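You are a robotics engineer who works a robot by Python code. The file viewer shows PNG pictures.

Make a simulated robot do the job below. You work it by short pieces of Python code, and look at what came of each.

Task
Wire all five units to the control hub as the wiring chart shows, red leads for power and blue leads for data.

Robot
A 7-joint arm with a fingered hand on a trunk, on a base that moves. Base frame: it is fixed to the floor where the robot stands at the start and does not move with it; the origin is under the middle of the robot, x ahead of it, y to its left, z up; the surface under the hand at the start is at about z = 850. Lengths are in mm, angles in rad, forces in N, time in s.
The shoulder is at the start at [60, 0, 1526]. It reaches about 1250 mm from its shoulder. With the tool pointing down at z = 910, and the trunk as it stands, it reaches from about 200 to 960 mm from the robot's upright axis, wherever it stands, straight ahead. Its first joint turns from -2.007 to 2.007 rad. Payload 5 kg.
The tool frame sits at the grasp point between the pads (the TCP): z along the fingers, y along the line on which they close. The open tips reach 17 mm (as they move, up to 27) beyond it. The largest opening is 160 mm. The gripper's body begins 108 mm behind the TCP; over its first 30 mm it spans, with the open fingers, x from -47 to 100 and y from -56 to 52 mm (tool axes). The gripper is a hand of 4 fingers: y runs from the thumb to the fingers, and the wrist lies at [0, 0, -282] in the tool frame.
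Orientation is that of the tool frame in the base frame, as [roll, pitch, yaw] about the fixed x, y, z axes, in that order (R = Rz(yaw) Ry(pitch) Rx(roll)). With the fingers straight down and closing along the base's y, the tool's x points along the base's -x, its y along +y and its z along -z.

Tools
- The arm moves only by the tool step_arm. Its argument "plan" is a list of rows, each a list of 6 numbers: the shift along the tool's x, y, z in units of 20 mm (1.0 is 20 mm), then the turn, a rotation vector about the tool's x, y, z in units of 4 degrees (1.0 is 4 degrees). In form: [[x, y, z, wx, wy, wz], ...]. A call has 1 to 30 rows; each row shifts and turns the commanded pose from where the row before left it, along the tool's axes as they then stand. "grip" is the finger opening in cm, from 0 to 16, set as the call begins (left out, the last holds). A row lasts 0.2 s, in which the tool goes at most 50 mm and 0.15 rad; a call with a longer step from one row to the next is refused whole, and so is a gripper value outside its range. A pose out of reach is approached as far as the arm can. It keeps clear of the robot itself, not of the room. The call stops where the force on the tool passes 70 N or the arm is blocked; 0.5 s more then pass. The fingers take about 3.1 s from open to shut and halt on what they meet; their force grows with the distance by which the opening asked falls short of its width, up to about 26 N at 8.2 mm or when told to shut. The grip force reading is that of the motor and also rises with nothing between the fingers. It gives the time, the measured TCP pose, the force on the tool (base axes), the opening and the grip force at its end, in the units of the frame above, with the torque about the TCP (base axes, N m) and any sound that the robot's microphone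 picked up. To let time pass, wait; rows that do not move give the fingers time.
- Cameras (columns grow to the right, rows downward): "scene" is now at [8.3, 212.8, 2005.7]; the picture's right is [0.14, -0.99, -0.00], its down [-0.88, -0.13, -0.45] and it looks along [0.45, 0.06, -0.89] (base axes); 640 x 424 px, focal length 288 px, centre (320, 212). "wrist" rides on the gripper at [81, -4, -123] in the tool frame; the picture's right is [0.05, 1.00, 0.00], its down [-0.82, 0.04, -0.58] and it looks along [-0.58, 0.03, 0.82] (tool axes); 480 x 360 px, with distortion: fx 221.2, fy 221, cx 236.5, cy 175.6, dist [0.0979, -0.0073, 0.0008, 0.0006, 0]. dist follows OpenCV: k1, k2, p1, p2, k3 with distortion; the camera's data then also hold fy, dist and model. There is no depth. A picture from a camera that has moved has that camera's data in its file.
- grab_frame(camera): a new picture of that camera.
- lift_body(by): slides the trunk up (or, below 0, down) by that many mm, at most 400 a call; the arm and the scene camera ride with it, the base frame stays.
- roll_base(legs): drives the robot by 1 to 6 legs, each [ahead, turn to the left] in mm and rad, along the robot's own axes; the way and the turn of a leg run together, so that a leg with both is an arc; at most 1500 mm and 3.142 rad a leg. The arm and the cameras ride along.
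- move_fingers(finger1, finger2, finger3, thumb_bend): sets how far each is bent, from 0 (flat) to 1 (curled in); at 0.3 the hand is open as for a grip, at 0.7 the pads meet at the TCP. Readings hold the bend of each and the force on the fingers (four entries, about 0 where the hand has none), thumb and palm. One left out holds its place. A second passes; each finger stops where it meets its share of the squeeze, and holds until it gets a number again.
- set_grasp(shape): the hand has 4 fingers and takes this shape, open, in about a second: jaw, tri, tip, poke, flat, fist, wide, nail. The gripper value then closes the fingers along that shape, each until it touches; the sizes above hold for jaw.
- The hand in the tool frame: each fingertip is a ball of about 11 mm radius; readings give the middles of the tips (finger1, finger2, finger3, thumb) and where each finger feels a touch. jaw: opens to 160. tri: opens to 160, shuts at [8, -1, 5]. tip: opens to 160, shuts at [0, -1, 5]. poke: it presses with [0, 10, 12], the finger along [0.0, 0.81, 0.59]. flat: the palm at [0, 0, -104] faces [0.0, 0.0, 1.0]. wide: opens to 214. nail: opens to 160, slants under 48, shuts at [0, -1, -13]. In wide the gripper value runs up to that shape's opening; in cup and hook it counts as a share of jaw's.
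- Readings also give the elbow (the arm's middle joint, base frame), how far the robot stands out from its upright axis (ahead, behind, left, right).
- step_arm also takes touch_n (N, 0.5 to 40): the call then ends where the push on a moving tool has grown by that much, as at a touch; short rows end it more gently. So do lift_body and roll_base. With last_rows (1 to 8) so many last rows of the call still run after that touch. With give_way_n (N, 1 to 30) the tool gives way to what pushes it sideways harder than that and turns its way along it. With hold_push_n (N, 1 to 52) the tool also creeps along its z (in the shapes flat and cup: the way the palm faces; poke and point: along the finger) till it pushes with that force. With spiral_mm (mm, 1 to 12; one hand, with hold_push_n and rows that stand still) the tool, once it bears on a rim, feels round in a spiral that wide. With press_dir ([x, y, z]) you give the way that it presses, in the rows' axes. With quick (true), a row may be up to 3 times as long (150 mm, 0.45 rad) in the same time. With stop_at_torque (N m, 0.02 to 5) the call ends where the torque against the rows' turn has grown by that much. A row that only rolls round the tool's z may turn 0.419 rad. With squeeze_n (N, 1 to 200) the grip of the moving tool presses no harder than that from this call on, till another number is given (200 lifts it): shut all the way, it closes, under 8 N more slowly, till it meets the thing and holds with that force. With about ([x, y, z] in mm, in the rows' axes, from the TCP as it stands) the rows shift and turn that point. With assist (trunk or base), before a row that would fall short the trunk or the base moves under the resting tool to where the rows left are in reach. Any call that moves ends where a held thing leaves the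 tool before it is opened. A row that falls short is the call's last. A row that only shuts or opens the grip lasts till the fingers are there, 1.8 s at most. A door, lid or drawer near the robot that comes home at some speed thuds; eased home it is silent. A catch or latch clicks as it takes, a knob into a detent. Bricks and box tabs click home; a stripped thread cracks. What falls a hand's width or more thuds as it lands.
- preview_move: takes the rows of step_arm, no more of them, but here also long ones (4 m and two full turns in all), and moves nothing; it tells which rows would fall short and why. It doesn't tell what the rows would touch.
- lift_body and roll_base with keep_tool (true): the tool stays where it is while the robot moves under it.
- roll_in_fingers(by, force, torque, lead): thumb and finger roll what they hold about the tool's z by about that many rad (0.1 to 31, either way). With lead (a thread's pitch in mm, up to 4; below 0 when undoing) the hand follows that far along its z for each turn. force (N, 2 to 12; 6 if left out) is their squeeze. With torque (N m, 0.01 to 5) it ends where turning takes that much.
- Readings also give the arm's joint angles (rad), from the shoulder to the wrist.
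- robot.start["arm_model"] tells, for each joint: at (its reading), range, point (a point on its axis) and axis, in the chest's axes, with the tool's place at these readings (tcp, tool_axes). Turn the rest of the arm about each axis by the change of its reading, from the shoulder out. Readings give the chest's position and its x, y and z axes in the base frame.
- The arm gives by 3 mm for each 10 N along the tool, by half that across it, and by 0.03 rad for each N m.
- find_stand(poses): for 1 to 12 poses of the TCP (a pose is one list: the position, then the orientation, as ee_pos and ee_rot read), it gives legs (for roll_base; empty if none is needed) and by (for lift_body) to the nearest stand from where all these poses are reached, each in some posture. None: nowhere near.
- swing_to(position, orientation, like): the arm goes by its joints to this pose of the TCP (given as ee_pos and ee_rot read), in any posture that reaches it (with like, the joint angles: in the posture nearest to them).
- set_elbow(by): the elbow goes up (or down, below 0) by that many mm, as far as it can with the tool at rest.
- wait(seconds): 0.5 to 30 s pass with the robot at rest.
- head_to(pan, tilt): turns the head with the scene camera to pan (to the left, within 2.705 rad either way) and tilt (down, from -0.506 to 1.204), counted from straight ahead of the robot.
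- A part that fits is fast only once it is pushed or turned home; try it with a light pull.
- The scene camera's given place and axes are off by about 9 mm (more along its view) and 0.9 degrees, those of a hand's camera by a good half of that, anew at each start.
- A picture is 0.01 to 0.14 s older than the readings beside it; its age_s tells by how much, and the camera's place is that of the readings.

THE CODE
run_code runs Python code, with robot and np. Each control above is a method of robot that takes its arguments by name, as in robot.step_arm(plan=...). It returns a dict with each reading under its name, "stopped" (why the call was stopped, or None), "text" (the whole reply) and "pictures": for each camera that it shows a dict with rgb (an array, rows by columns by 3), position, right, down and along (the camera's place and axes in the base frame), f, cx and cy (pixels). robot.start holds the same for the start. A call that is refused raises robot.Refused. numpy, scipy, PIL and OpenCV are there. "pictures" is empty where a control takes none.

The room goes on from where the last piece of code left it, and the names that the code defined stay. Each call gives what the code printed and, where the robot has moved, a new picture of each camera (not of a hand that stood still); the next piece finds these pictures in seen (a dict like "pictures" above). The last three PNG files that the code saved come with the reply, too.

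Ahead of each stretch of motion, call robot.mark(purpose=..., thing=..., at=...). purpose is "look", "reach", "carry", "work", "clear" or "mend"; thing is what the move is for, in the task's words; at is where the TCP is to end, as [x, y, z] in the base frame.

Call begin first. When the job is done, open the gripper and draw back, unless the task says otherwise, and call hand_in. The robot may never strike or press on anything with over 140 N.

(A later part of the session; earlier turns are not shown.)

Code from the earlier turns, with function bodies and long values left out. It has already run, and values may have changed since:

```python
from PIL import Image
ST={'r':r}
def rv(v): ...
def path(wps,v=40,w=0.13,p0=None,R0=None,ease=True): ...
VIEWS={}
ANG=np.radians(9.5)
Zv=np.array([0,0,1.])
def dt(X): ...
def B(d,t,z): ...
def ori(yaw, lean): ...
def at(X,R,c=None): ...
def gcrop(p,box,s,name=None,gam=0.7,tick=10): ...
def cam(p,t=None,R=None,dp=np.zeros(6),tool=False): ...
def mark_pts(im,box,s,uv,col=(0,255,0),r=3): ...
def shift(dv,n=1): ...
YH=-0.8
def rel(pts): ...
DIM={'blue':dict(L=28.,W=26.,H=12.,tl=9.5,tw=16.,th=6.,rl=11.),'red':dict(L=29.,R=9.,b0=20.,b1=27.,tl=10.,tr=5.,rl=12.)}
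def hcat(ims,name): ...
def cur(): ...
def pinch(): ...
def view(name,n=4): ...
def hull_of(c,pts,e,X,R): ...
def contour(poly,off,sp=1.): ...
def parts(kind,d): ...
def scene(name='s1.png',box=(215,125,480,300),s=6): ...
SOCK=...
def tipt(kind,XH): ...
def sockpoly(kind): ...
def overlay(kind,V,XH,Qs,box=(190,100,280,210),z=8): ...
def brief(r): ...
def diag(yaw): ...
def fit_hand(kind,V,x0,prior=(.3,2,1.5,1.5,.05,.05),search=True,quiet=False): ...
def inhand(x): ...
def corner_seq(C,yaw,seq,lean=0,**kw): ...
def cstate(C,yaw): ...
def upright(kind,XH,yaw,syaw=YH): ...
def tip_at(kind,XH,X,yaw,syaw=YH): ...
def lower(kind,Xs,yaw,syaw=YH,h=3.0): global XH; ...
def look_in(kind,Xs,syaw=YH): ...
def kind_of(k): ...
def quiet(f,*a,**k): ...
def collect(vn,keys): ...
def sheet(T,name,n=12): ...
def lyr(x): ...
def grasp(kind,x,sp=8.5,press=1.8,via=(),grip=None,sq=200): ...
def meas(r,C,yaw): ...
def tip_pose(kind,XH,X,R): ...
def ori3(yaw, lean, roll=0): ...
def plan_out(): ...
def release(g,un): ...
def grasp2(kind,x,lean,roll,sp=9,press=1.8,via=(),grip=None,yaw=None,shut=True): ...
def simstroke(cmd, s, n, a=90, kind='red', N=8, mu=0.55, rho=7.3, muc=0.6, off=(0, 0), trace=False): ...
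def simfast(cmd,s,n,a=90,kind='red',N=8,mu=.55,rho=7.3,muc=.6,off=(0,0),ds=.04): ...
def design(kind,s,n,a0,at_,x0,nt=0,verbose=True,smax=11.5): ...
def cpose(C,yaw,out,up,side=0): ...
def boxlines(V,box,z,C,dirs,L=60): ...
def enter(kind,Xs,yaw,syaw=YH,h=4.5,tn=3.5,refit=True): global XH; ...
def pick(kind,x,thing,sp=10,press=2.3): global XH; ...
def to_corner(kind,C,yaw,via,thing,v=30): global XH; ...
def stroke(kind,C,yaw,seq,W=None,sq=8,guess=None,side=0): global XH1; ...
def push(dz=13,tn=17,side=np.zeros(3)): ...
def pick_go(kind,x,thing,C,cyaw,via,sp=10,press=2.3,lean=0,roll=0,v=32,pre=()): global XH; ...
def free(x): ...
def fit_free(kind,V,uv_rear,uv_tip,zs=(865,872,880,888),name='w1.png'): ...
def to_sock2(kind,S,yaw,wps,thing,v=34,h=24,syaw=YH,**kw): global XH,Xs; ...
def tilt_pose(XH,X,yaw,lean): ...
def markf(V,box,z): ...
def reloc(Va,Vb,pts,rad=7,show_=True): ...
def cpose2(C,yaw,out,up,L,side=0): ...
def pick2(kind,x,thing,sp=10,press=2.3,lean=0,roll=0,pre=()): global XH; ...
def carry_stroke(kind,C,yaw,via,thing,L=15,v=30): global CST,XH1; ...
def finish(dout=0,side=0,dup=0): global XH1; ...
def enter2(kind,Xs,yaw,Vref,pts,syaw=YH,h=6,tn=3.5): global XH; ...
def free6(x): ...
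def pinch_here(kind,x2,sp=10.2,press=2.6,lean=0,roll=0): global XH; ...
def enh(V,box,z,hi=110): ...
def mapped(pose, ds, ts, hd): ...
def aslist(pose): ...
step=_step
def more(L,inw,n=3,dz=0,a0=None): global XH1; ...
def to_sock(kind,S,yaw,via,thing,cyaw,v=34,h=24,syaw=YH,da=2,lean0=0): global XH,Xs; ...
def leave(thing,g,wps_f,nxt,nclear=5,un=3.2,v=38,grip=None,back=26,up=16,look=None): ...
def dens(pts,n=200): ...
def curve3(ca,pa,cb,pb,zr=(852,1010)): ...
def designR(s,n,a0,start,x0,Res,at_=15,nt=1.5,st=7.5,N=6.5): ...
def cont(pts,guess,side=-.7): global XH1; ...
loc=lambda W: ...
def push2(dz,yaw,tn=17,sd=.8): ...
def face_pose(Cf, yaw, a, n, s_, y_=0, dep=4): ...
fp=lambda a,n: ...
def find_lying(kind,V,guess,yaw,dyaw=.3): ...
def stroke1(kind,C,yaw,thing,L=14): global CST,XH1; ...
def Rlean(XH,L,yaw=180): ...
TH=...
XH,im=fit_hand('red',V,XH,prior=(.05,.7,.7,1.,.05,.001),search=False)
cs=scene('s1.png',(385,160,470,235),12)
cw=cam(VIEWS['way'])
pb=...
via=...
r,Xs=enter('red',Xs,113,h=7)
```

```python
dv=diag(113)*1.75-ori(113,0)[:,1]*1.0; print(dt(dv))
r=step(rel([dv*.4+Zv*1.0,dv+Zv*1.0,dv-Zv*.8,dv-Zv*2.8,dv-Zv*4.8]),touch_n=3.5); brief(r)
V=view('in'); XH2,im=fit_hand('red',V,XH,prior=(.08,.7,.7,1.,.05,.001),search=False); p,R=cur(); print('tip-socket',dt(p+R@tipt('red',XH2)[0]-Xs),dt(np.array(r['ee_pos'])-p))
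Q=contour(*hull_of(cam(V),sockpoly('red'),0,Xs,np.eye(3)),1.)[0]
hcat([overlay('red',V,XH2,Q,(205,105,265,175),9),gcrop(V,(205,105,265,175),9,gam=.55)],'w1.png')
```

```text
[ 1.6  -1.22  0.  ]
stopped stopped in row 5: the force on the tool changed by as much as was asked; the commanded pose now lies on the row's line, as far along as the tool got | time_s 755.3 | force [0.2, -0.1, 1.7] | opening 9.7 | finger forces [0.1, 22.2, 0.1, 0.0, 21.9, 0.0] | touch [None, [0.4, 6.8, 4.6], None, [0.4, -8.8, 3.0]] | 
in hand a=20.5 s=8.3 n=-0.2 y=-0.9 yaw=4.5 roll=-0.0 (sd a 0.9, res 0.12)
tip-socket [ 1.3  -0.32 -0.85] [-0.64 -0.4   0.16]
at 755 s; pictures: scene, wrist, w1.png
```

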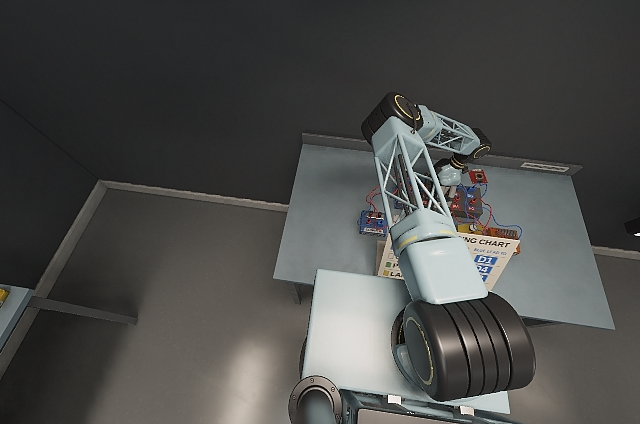

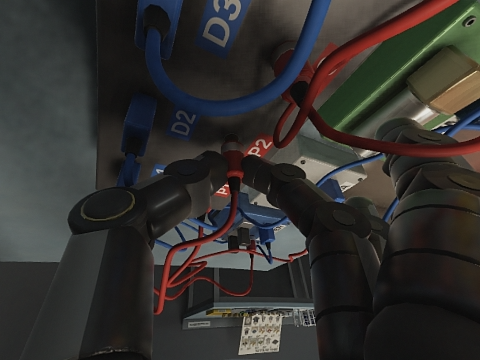

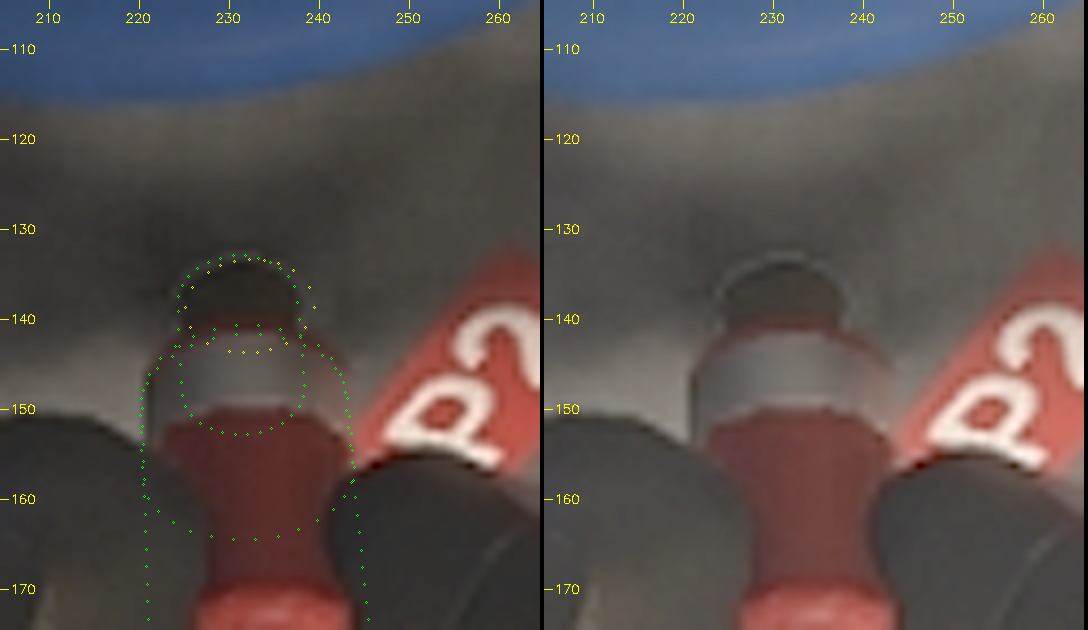

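```python
z0=ST['r']['ee_pos'][2]; r=push2(13,113,tn=15,sd=.6); print('sank',z0-r['ee_pos'][2])
V=VIEWS['in']; XH2,im=fit_hand('red',V,XH,prior=(.05,.7,.7,1.,.05,.001),search=False); p,R=cur(); print('tip-socket',dt(np.array(r['ee_pos'])+R@tipt('red',XH2)[0]-Xs))
```

```text
stopped stopped in row 6: the force on the tool changed by as much as was asked; the commanded pose now lies on the row's line, as far along as the tool got | time_s 757.1 | force [-3.9, 1.0, 1.4] | opening 9.9 | finger forces [0.0, 23.8, 0.0, 0.0, 21.6, 0.0] | touch [None, [0.4, 7.1, 5.8], None, [-0.3, -9.6, 2.6]] | 
[719.76 279.05 932.58] [719.89 278.84 933.12]
sank 6.7000000000000455
in hand a=20.6 s=8.1 n=-0.0 y=-0.9 yaw=3.8 roll=-0.0 (sd a 1.0, res 0.09)
tip-socket [ 1.8  -1.75 -7.59]
at 757 s; pictures: scene, wrist, w1.png
```

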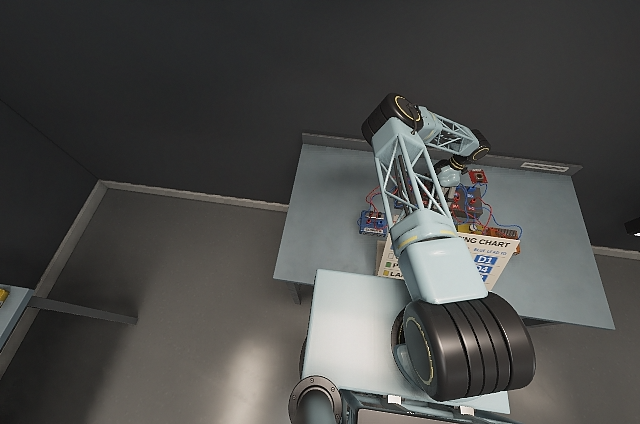

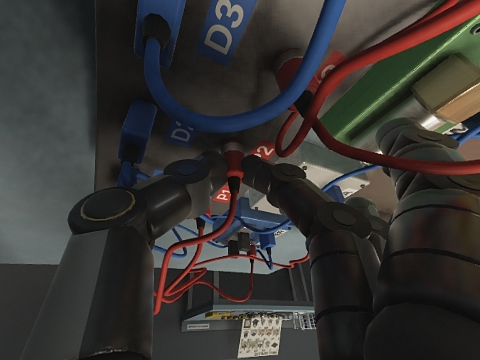

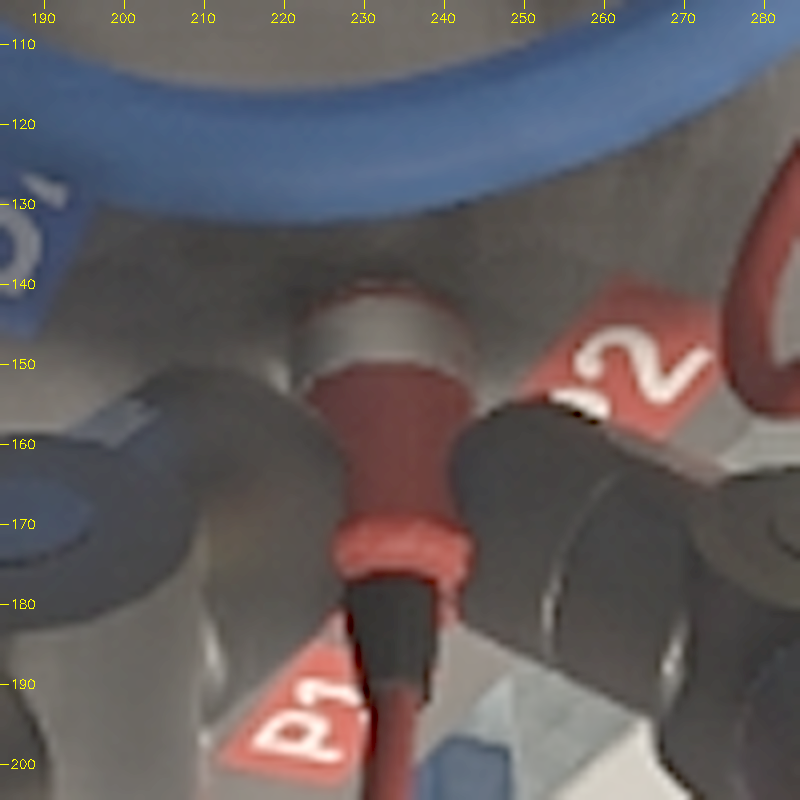

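```python
F=np.array(ST['r']['force']); h=np.r_[F[:2]*.33,0]-diag(113)*.5; z0=ST['r']['ee_pos'][2]; print(dt(h))
r=step(rel([h*.8-Zv*.5,h-Zv*2.5,h-Zv*4.5,h-Zv*6.3])+[[0]*6],touch_n=17); brief(r); print('sank',z0-r['ee_pos'][2])
V=view('in'); XH2,im=fit_hand('red',V,XH,prior=(.05,.7,.7,1.,.05,.001),search=False); p,R=cur(); print('tip-socket',dt(np.array(r['ee_pos'])+R@tipt('red',XH2)[0]-Xs))
gcrop(V,(185,105,285,205),8,'w1.png',gam=.55)
```

```text
[-1.41  1.    0.  ]
stopped None | time_s 758.3 | force [-3.4, 1.0, 12.6] | opening 10.0 | finger forces [0.1, 25.1, 0.1, 0.1, 23.7, 0.0] | touch [None, [-0.5, 7.3, 3.4], None, [-0.2, -8.7, 2.8]] | 
sank 3.2999999999999545
in hand a=20.2 s=8.6 n=0.1 y=-0.7 yaw=3.6 roll=0.0 (sd a 0.9, res 0.11)
tip-socket [  0.38  -1.19 -10.44]
at 758 s; pictures: scene, wrist, w1.png
```

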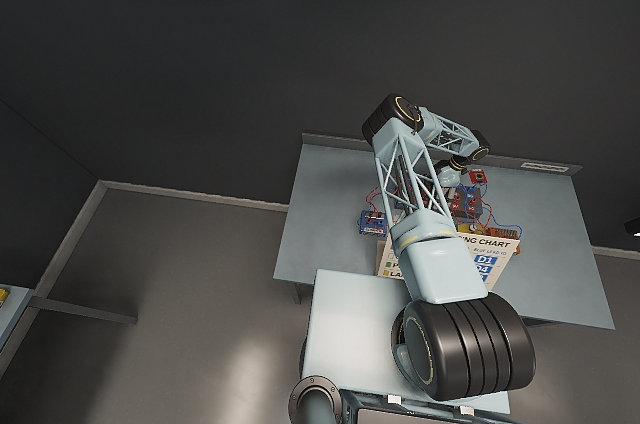

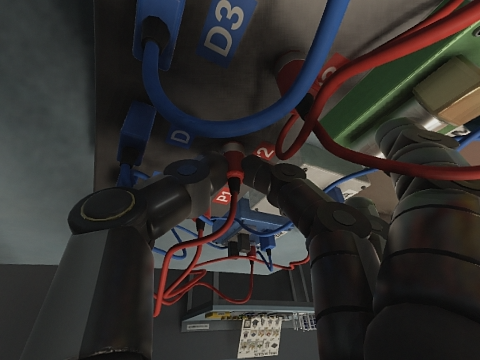

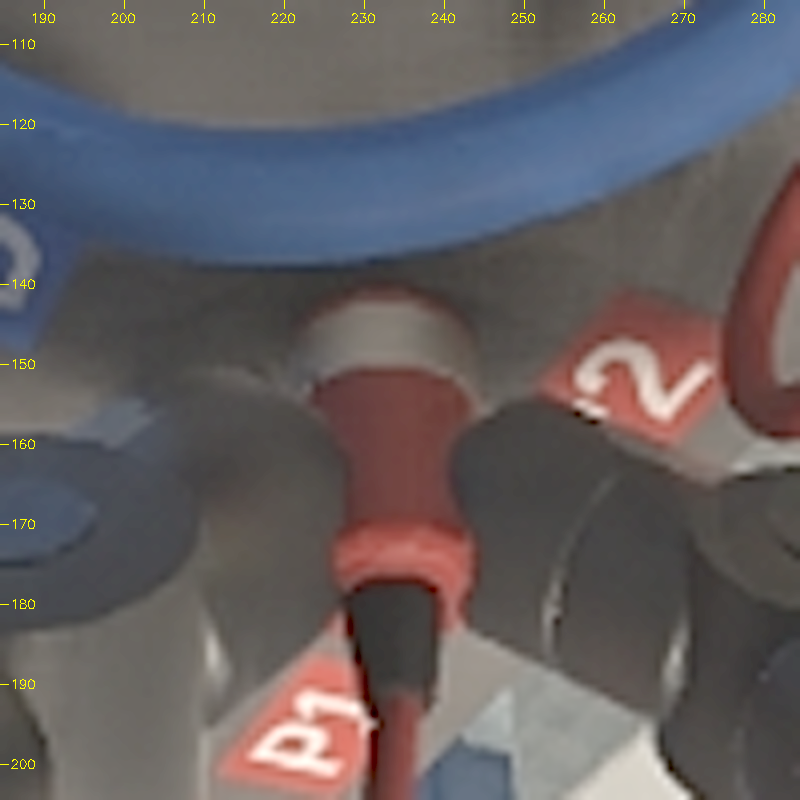

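```python
print(ST['r']['text'][-300:])
F=np.array(ST['r']['force']); h=np.r_[F[:2]*.3,0]; z0=ST['r']['ee_pos'][2]
r=step(rel([h-Zv*.3,h-Zv*1.2,h-Zv*2.2])+[[0]*6]*2,touch_n=9); brief(r); print('sank',z0-r['ee_pos'][2])
V=view('in'); XH2,im=fit_hand('red',V,XH,prior=(.05,.7,.7,1.,.05,.001),search=False); p,R=cur(); print('tip-socket',dt(np.array(r['ee_pos'])+R@tipt('red',XH2)[0]-Xs))
gcrop(V,(185,105,285,205),8,'w1.png',gam=.55)
```

```text
63, -1.396]
trunk travel left (down, up): [-879.0, 111.0]
robot x, y, heading: [-40.8, 437.7, 0.172]
stands out: [799.0, 310.0, 350.0, 350.0]
chest position: [-40.6, 439.2, 1524.4]
chest axes: [[0.9854, 0.1702, 0.0006], [-0.1702, 0.9854, -0.0003], [-0.0007, 0.0002, 1.0]]
head pan, tilt: [0.141, 1.1]
stopped None | time_s 759.5 | force [-0.7, -0.1, 12.5] | mean force [-1.41, 0.03, 12.5] | opening 10.0 | finger forces [0.0, 24.7, 0.0, 0.0, 24.7, 0.1] | touch [None, [0.8, 6.6, 3.8], None, [0.2, -9.3, 2.3]] | 
['heard: snap']
sank 0.10000000000002274
in hand a=21.5 s=8.6 n=0.1 y=-0.8 yaw=4.4 roll=-0.0 (sd a 1.0, res 0.13)
tip-socket [  0.95  -1.07 -10.51]
at 760 s; pictures: scene, wrist, w1.png
```

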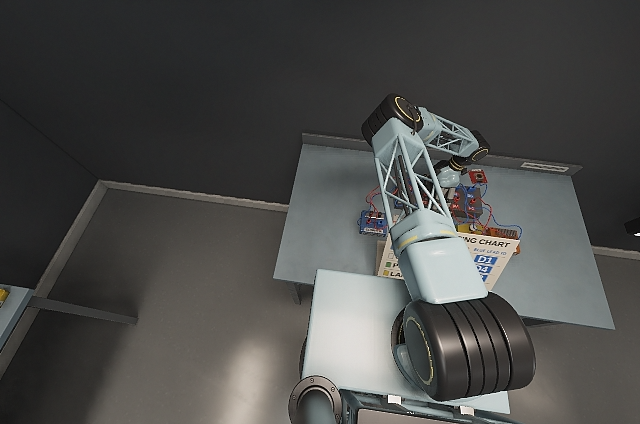

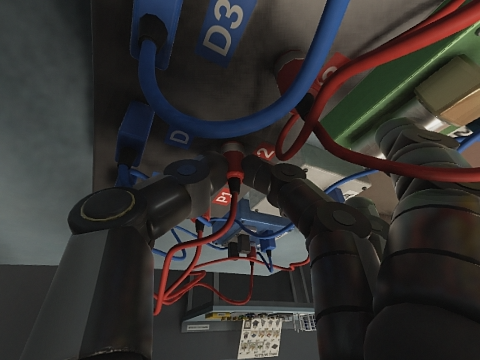

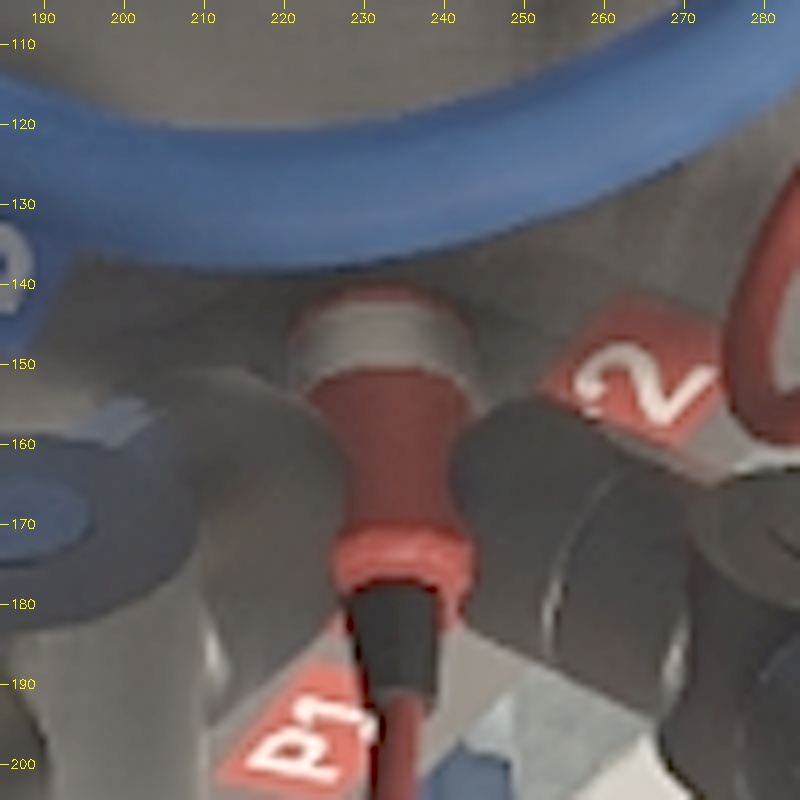

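```python
wps=[at(B(735,250,1060),ori(120,14)),at(B(770,215,1200),ori(176,3))]
P0=B(*pinch()); p,R=cur(); first=at(P0+Zv*(3+28)-R[:,2]*14,R)
rows,poses=path([first]+wps,v=36); t=robot.preview_move(plan=rows)['text']; print(len(rows),t[:100])
if t.startswith('every row'):
    robot.mark(purpose='clear',thing=TH,at=[float(v) for v in wps[-1][0]])
    F=np.array(ST['r']['force']); r=step(shift(Zv*3.3+np.r_[F[:2]*.2,0],1)); r=step([[0]*6],grip=2.3)
    if r['opening']<19: r=step([[0]*6]*2)
    brief(r)
    if r['opening']>=19 and max(r['finger forces'])<5:
        rows,poses=path([first]+wps,v=36); r=step(rows[:6]); brief(r)
        if not r['stopped'] and max(r['finger forces'])<2.5:
            r=step(rows[6:],grip=12); brief(r); print(pinch())
            V=view('end',6); gcrop(V,(0,0,480,300),3,'w1.png',gam=.7,tick=40)
```

```text
13 every row is in reach
fingertips at the last pose, as now bent (base frame): [[764.0, 247.0, 1194.0]
stopped None | time_s 761.6 | force [-0.7, 0.4, 1.9] | mean force [-0.62, 0.06, 1.98] | opening 25.8 | finger forces [0.0, 0.0, 0.0, 0.1, 0.0, 0.0] | 
stopped None | time_s 763.3 | force [-0.4, 1.5, -0.1] | opening 22.4 | finger forces [0.1, 0.1, 0.0, 0.1, 0.1, 0.0] | 
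stopped None | time_s 765.3 | force [-0.6, 0.3, 0.4] | opening 111.9 | finger forces [0.0, 0.1, 0.0, 0.1, 0.1, 0.1] | 
[ 772.2   216.09 1196.57]
at 765 s; pictures: scene, wrist, w1.png
```

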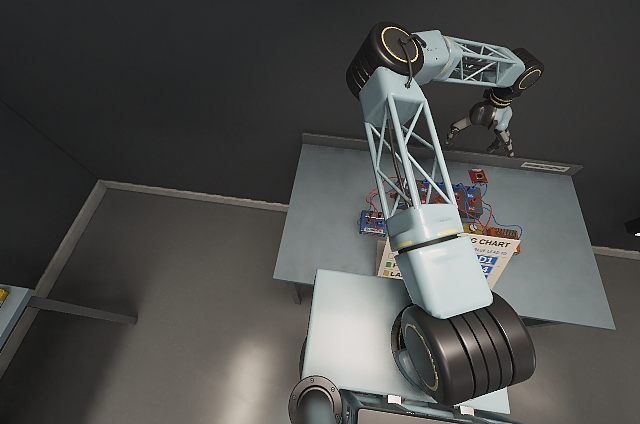

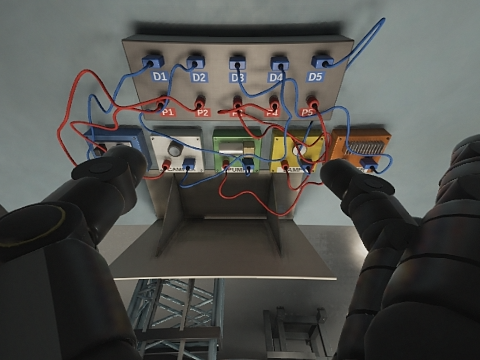

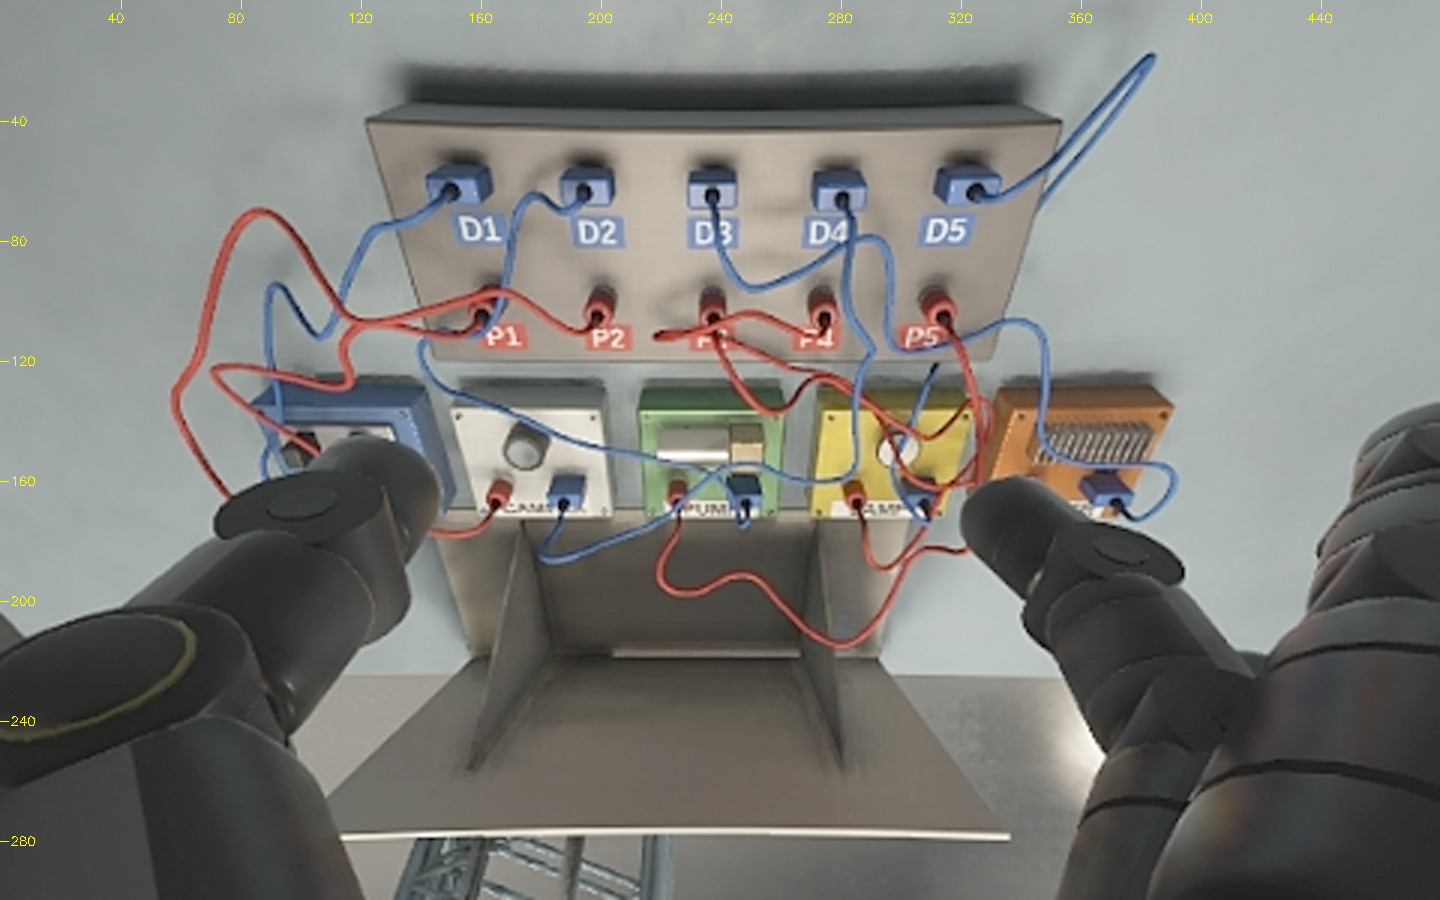

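```python
V=VIEWS['end']; c_=cam(V); SK=dict(SOCK); SK['D4']=B(779.45,145.8,910.3)
def seated(kind,S):
    es=-Zv; en=-rv(Zv*(ANG+np.radians(YH)))[:,0]; Rp=np.stack([es,np.cross(en,es),en],1); return S+Zv*DIM[kind]['L'],Rp
res={}
for k,S in SK.items():
    kind='blue' if (k[0]=='D' or k[-1]=='D') else 'red'
    if k in('GD','GP','HP'): continue
    X0,Rp=seated(kind,S)
    res[k]=(kind,X0,Rp)
ims=[]
for box in[(135,45,340,125),(150,140,390,190)]:
    z=7 if box[1]==45 else 6; im=gcrop(V,box,z,gam=.7,tick=20)
    for k,(kind,X0,Rp) in res.items():
        for lb,(pts,e) in parts(kind,DIM[kind]).items():
            if lb==1: mark_pts(im,box,z,contour(*hull_of(c_,pts,e,X0,Rp),1.)[0],r=1)
    ims.append(im)
Image.fromarray(ims[0]).save('w0.png'); Image.fromarray(ims[1]).save('w1.png')
cs=scene('s1.png',(345,160,535,255),7)
```

```text
at 765 s; pictures: w0.png, w1.png, s1.png
```

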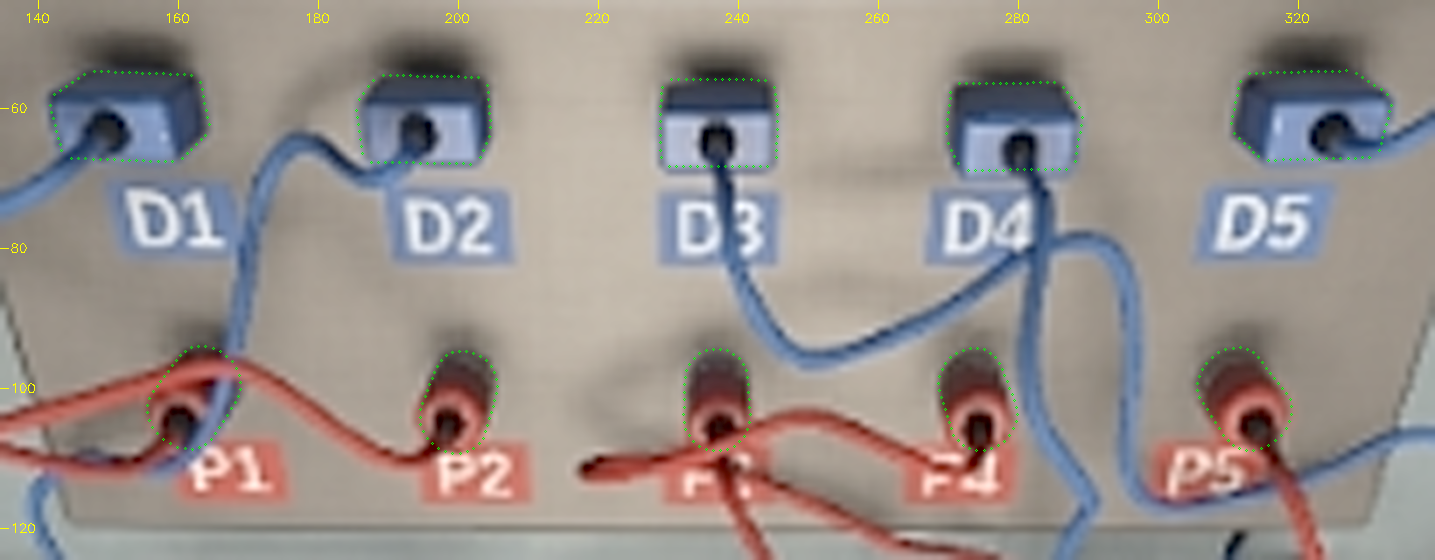

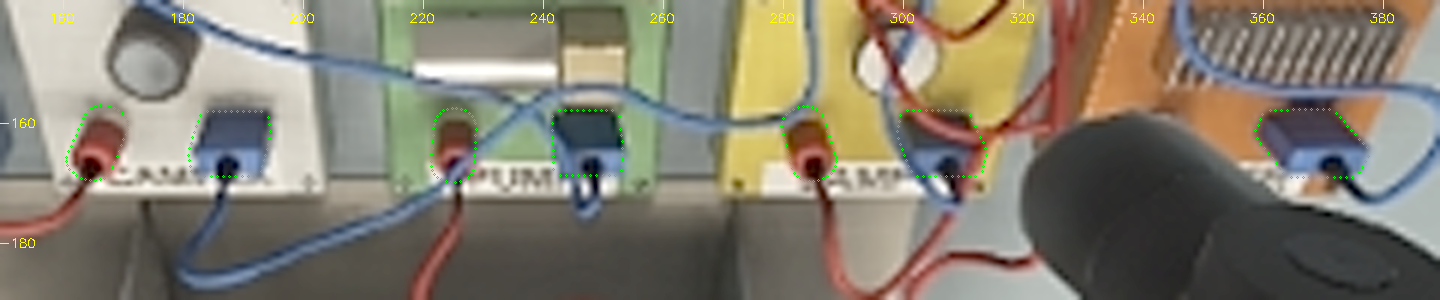

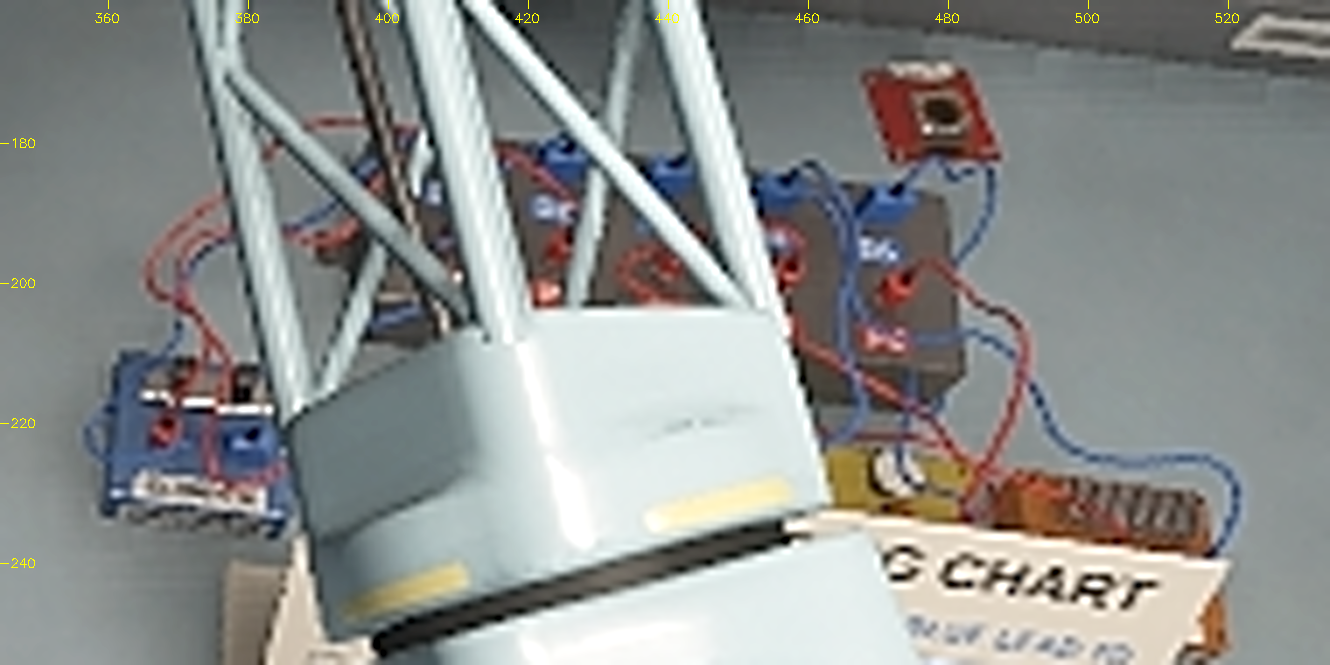

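```python
robot.mark(purpose='clear',thing='open hand, clear of the wiring',at=[float(v) for v in cur()[0]])
r=step([[0]*6],grip=16); brief(r)
V=view('end2',6); c_=cam(V); box=(265,100,400,205); im=gcrop(V,box,9,gam=.7,tick=20)
X0,Rp=seated('red',SOCK['HP']); pts,e=parts('red',DIM['red'])[1]; mark_pts(im,box,9,contour(*hull_of(c_,pts,e,X0,Rp),1.)[0],r=1); Image.fromarray(im).save('w1.png')
```

```text
stopped None | time_s 766.5 | force [-0.5, -0.2, -0.3] | mean force [-0.04, 0.14, -0.01] | opening 158.2 | finger forces [0.1, 0.0, 0.0, 0.0, 0.1, 0.0] |
at 767 s; pictures: scene, wrist, w1.png
```

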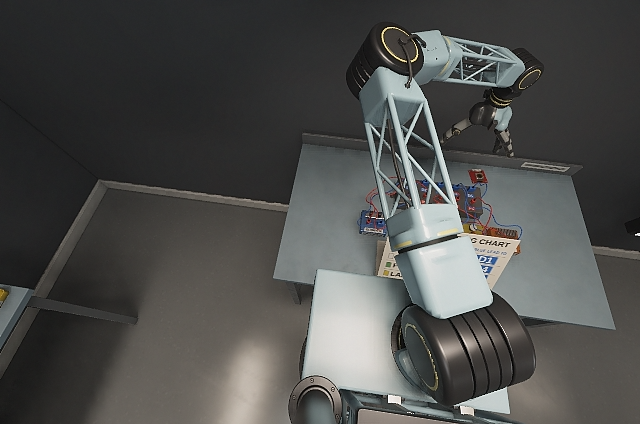

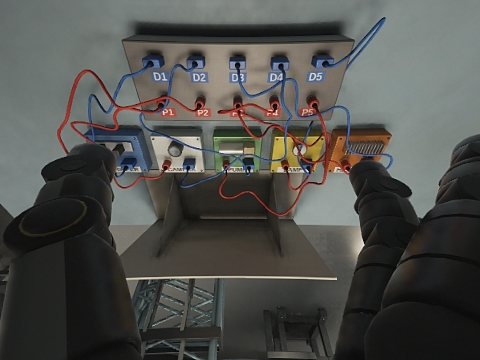

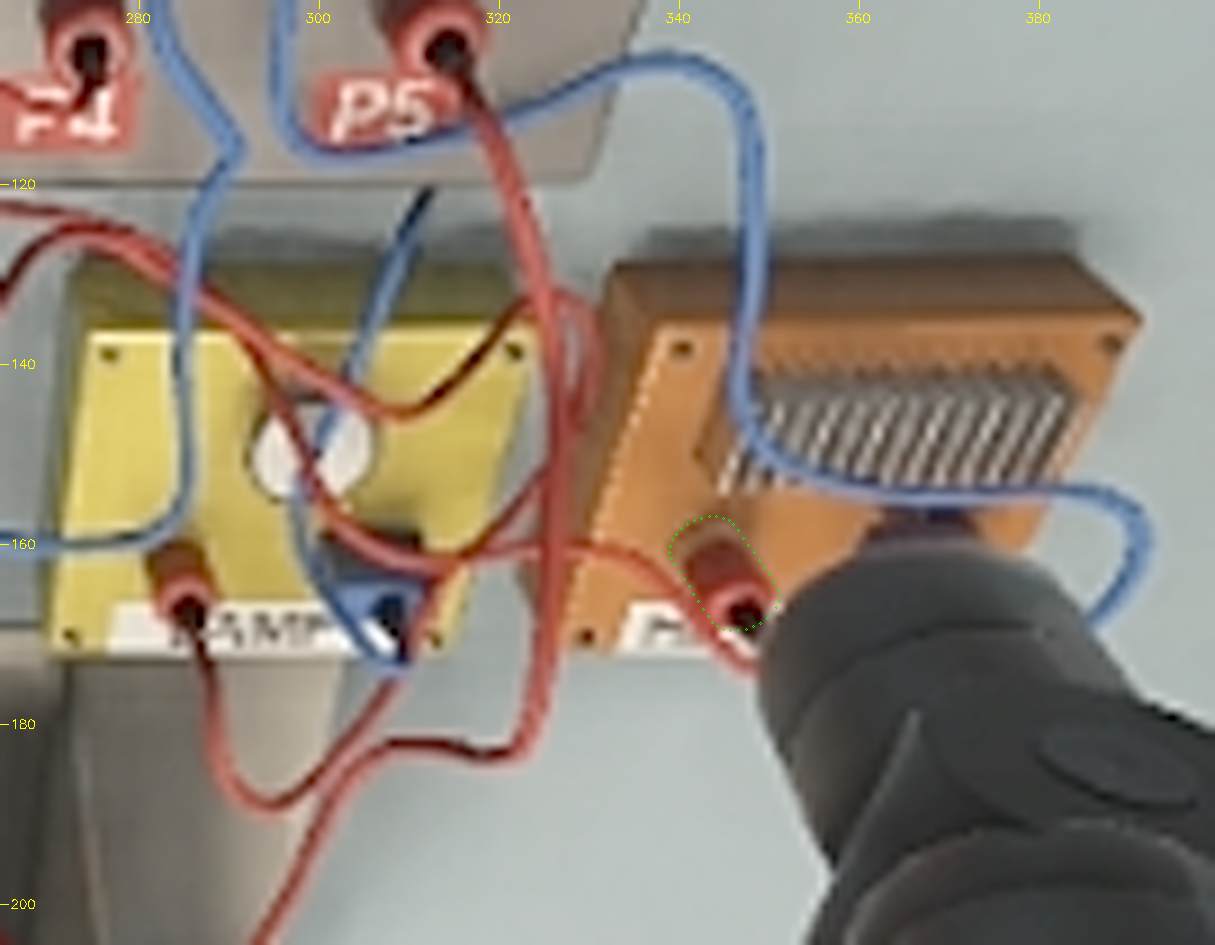

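Request:
hand_in()

```text
Handed in.
```

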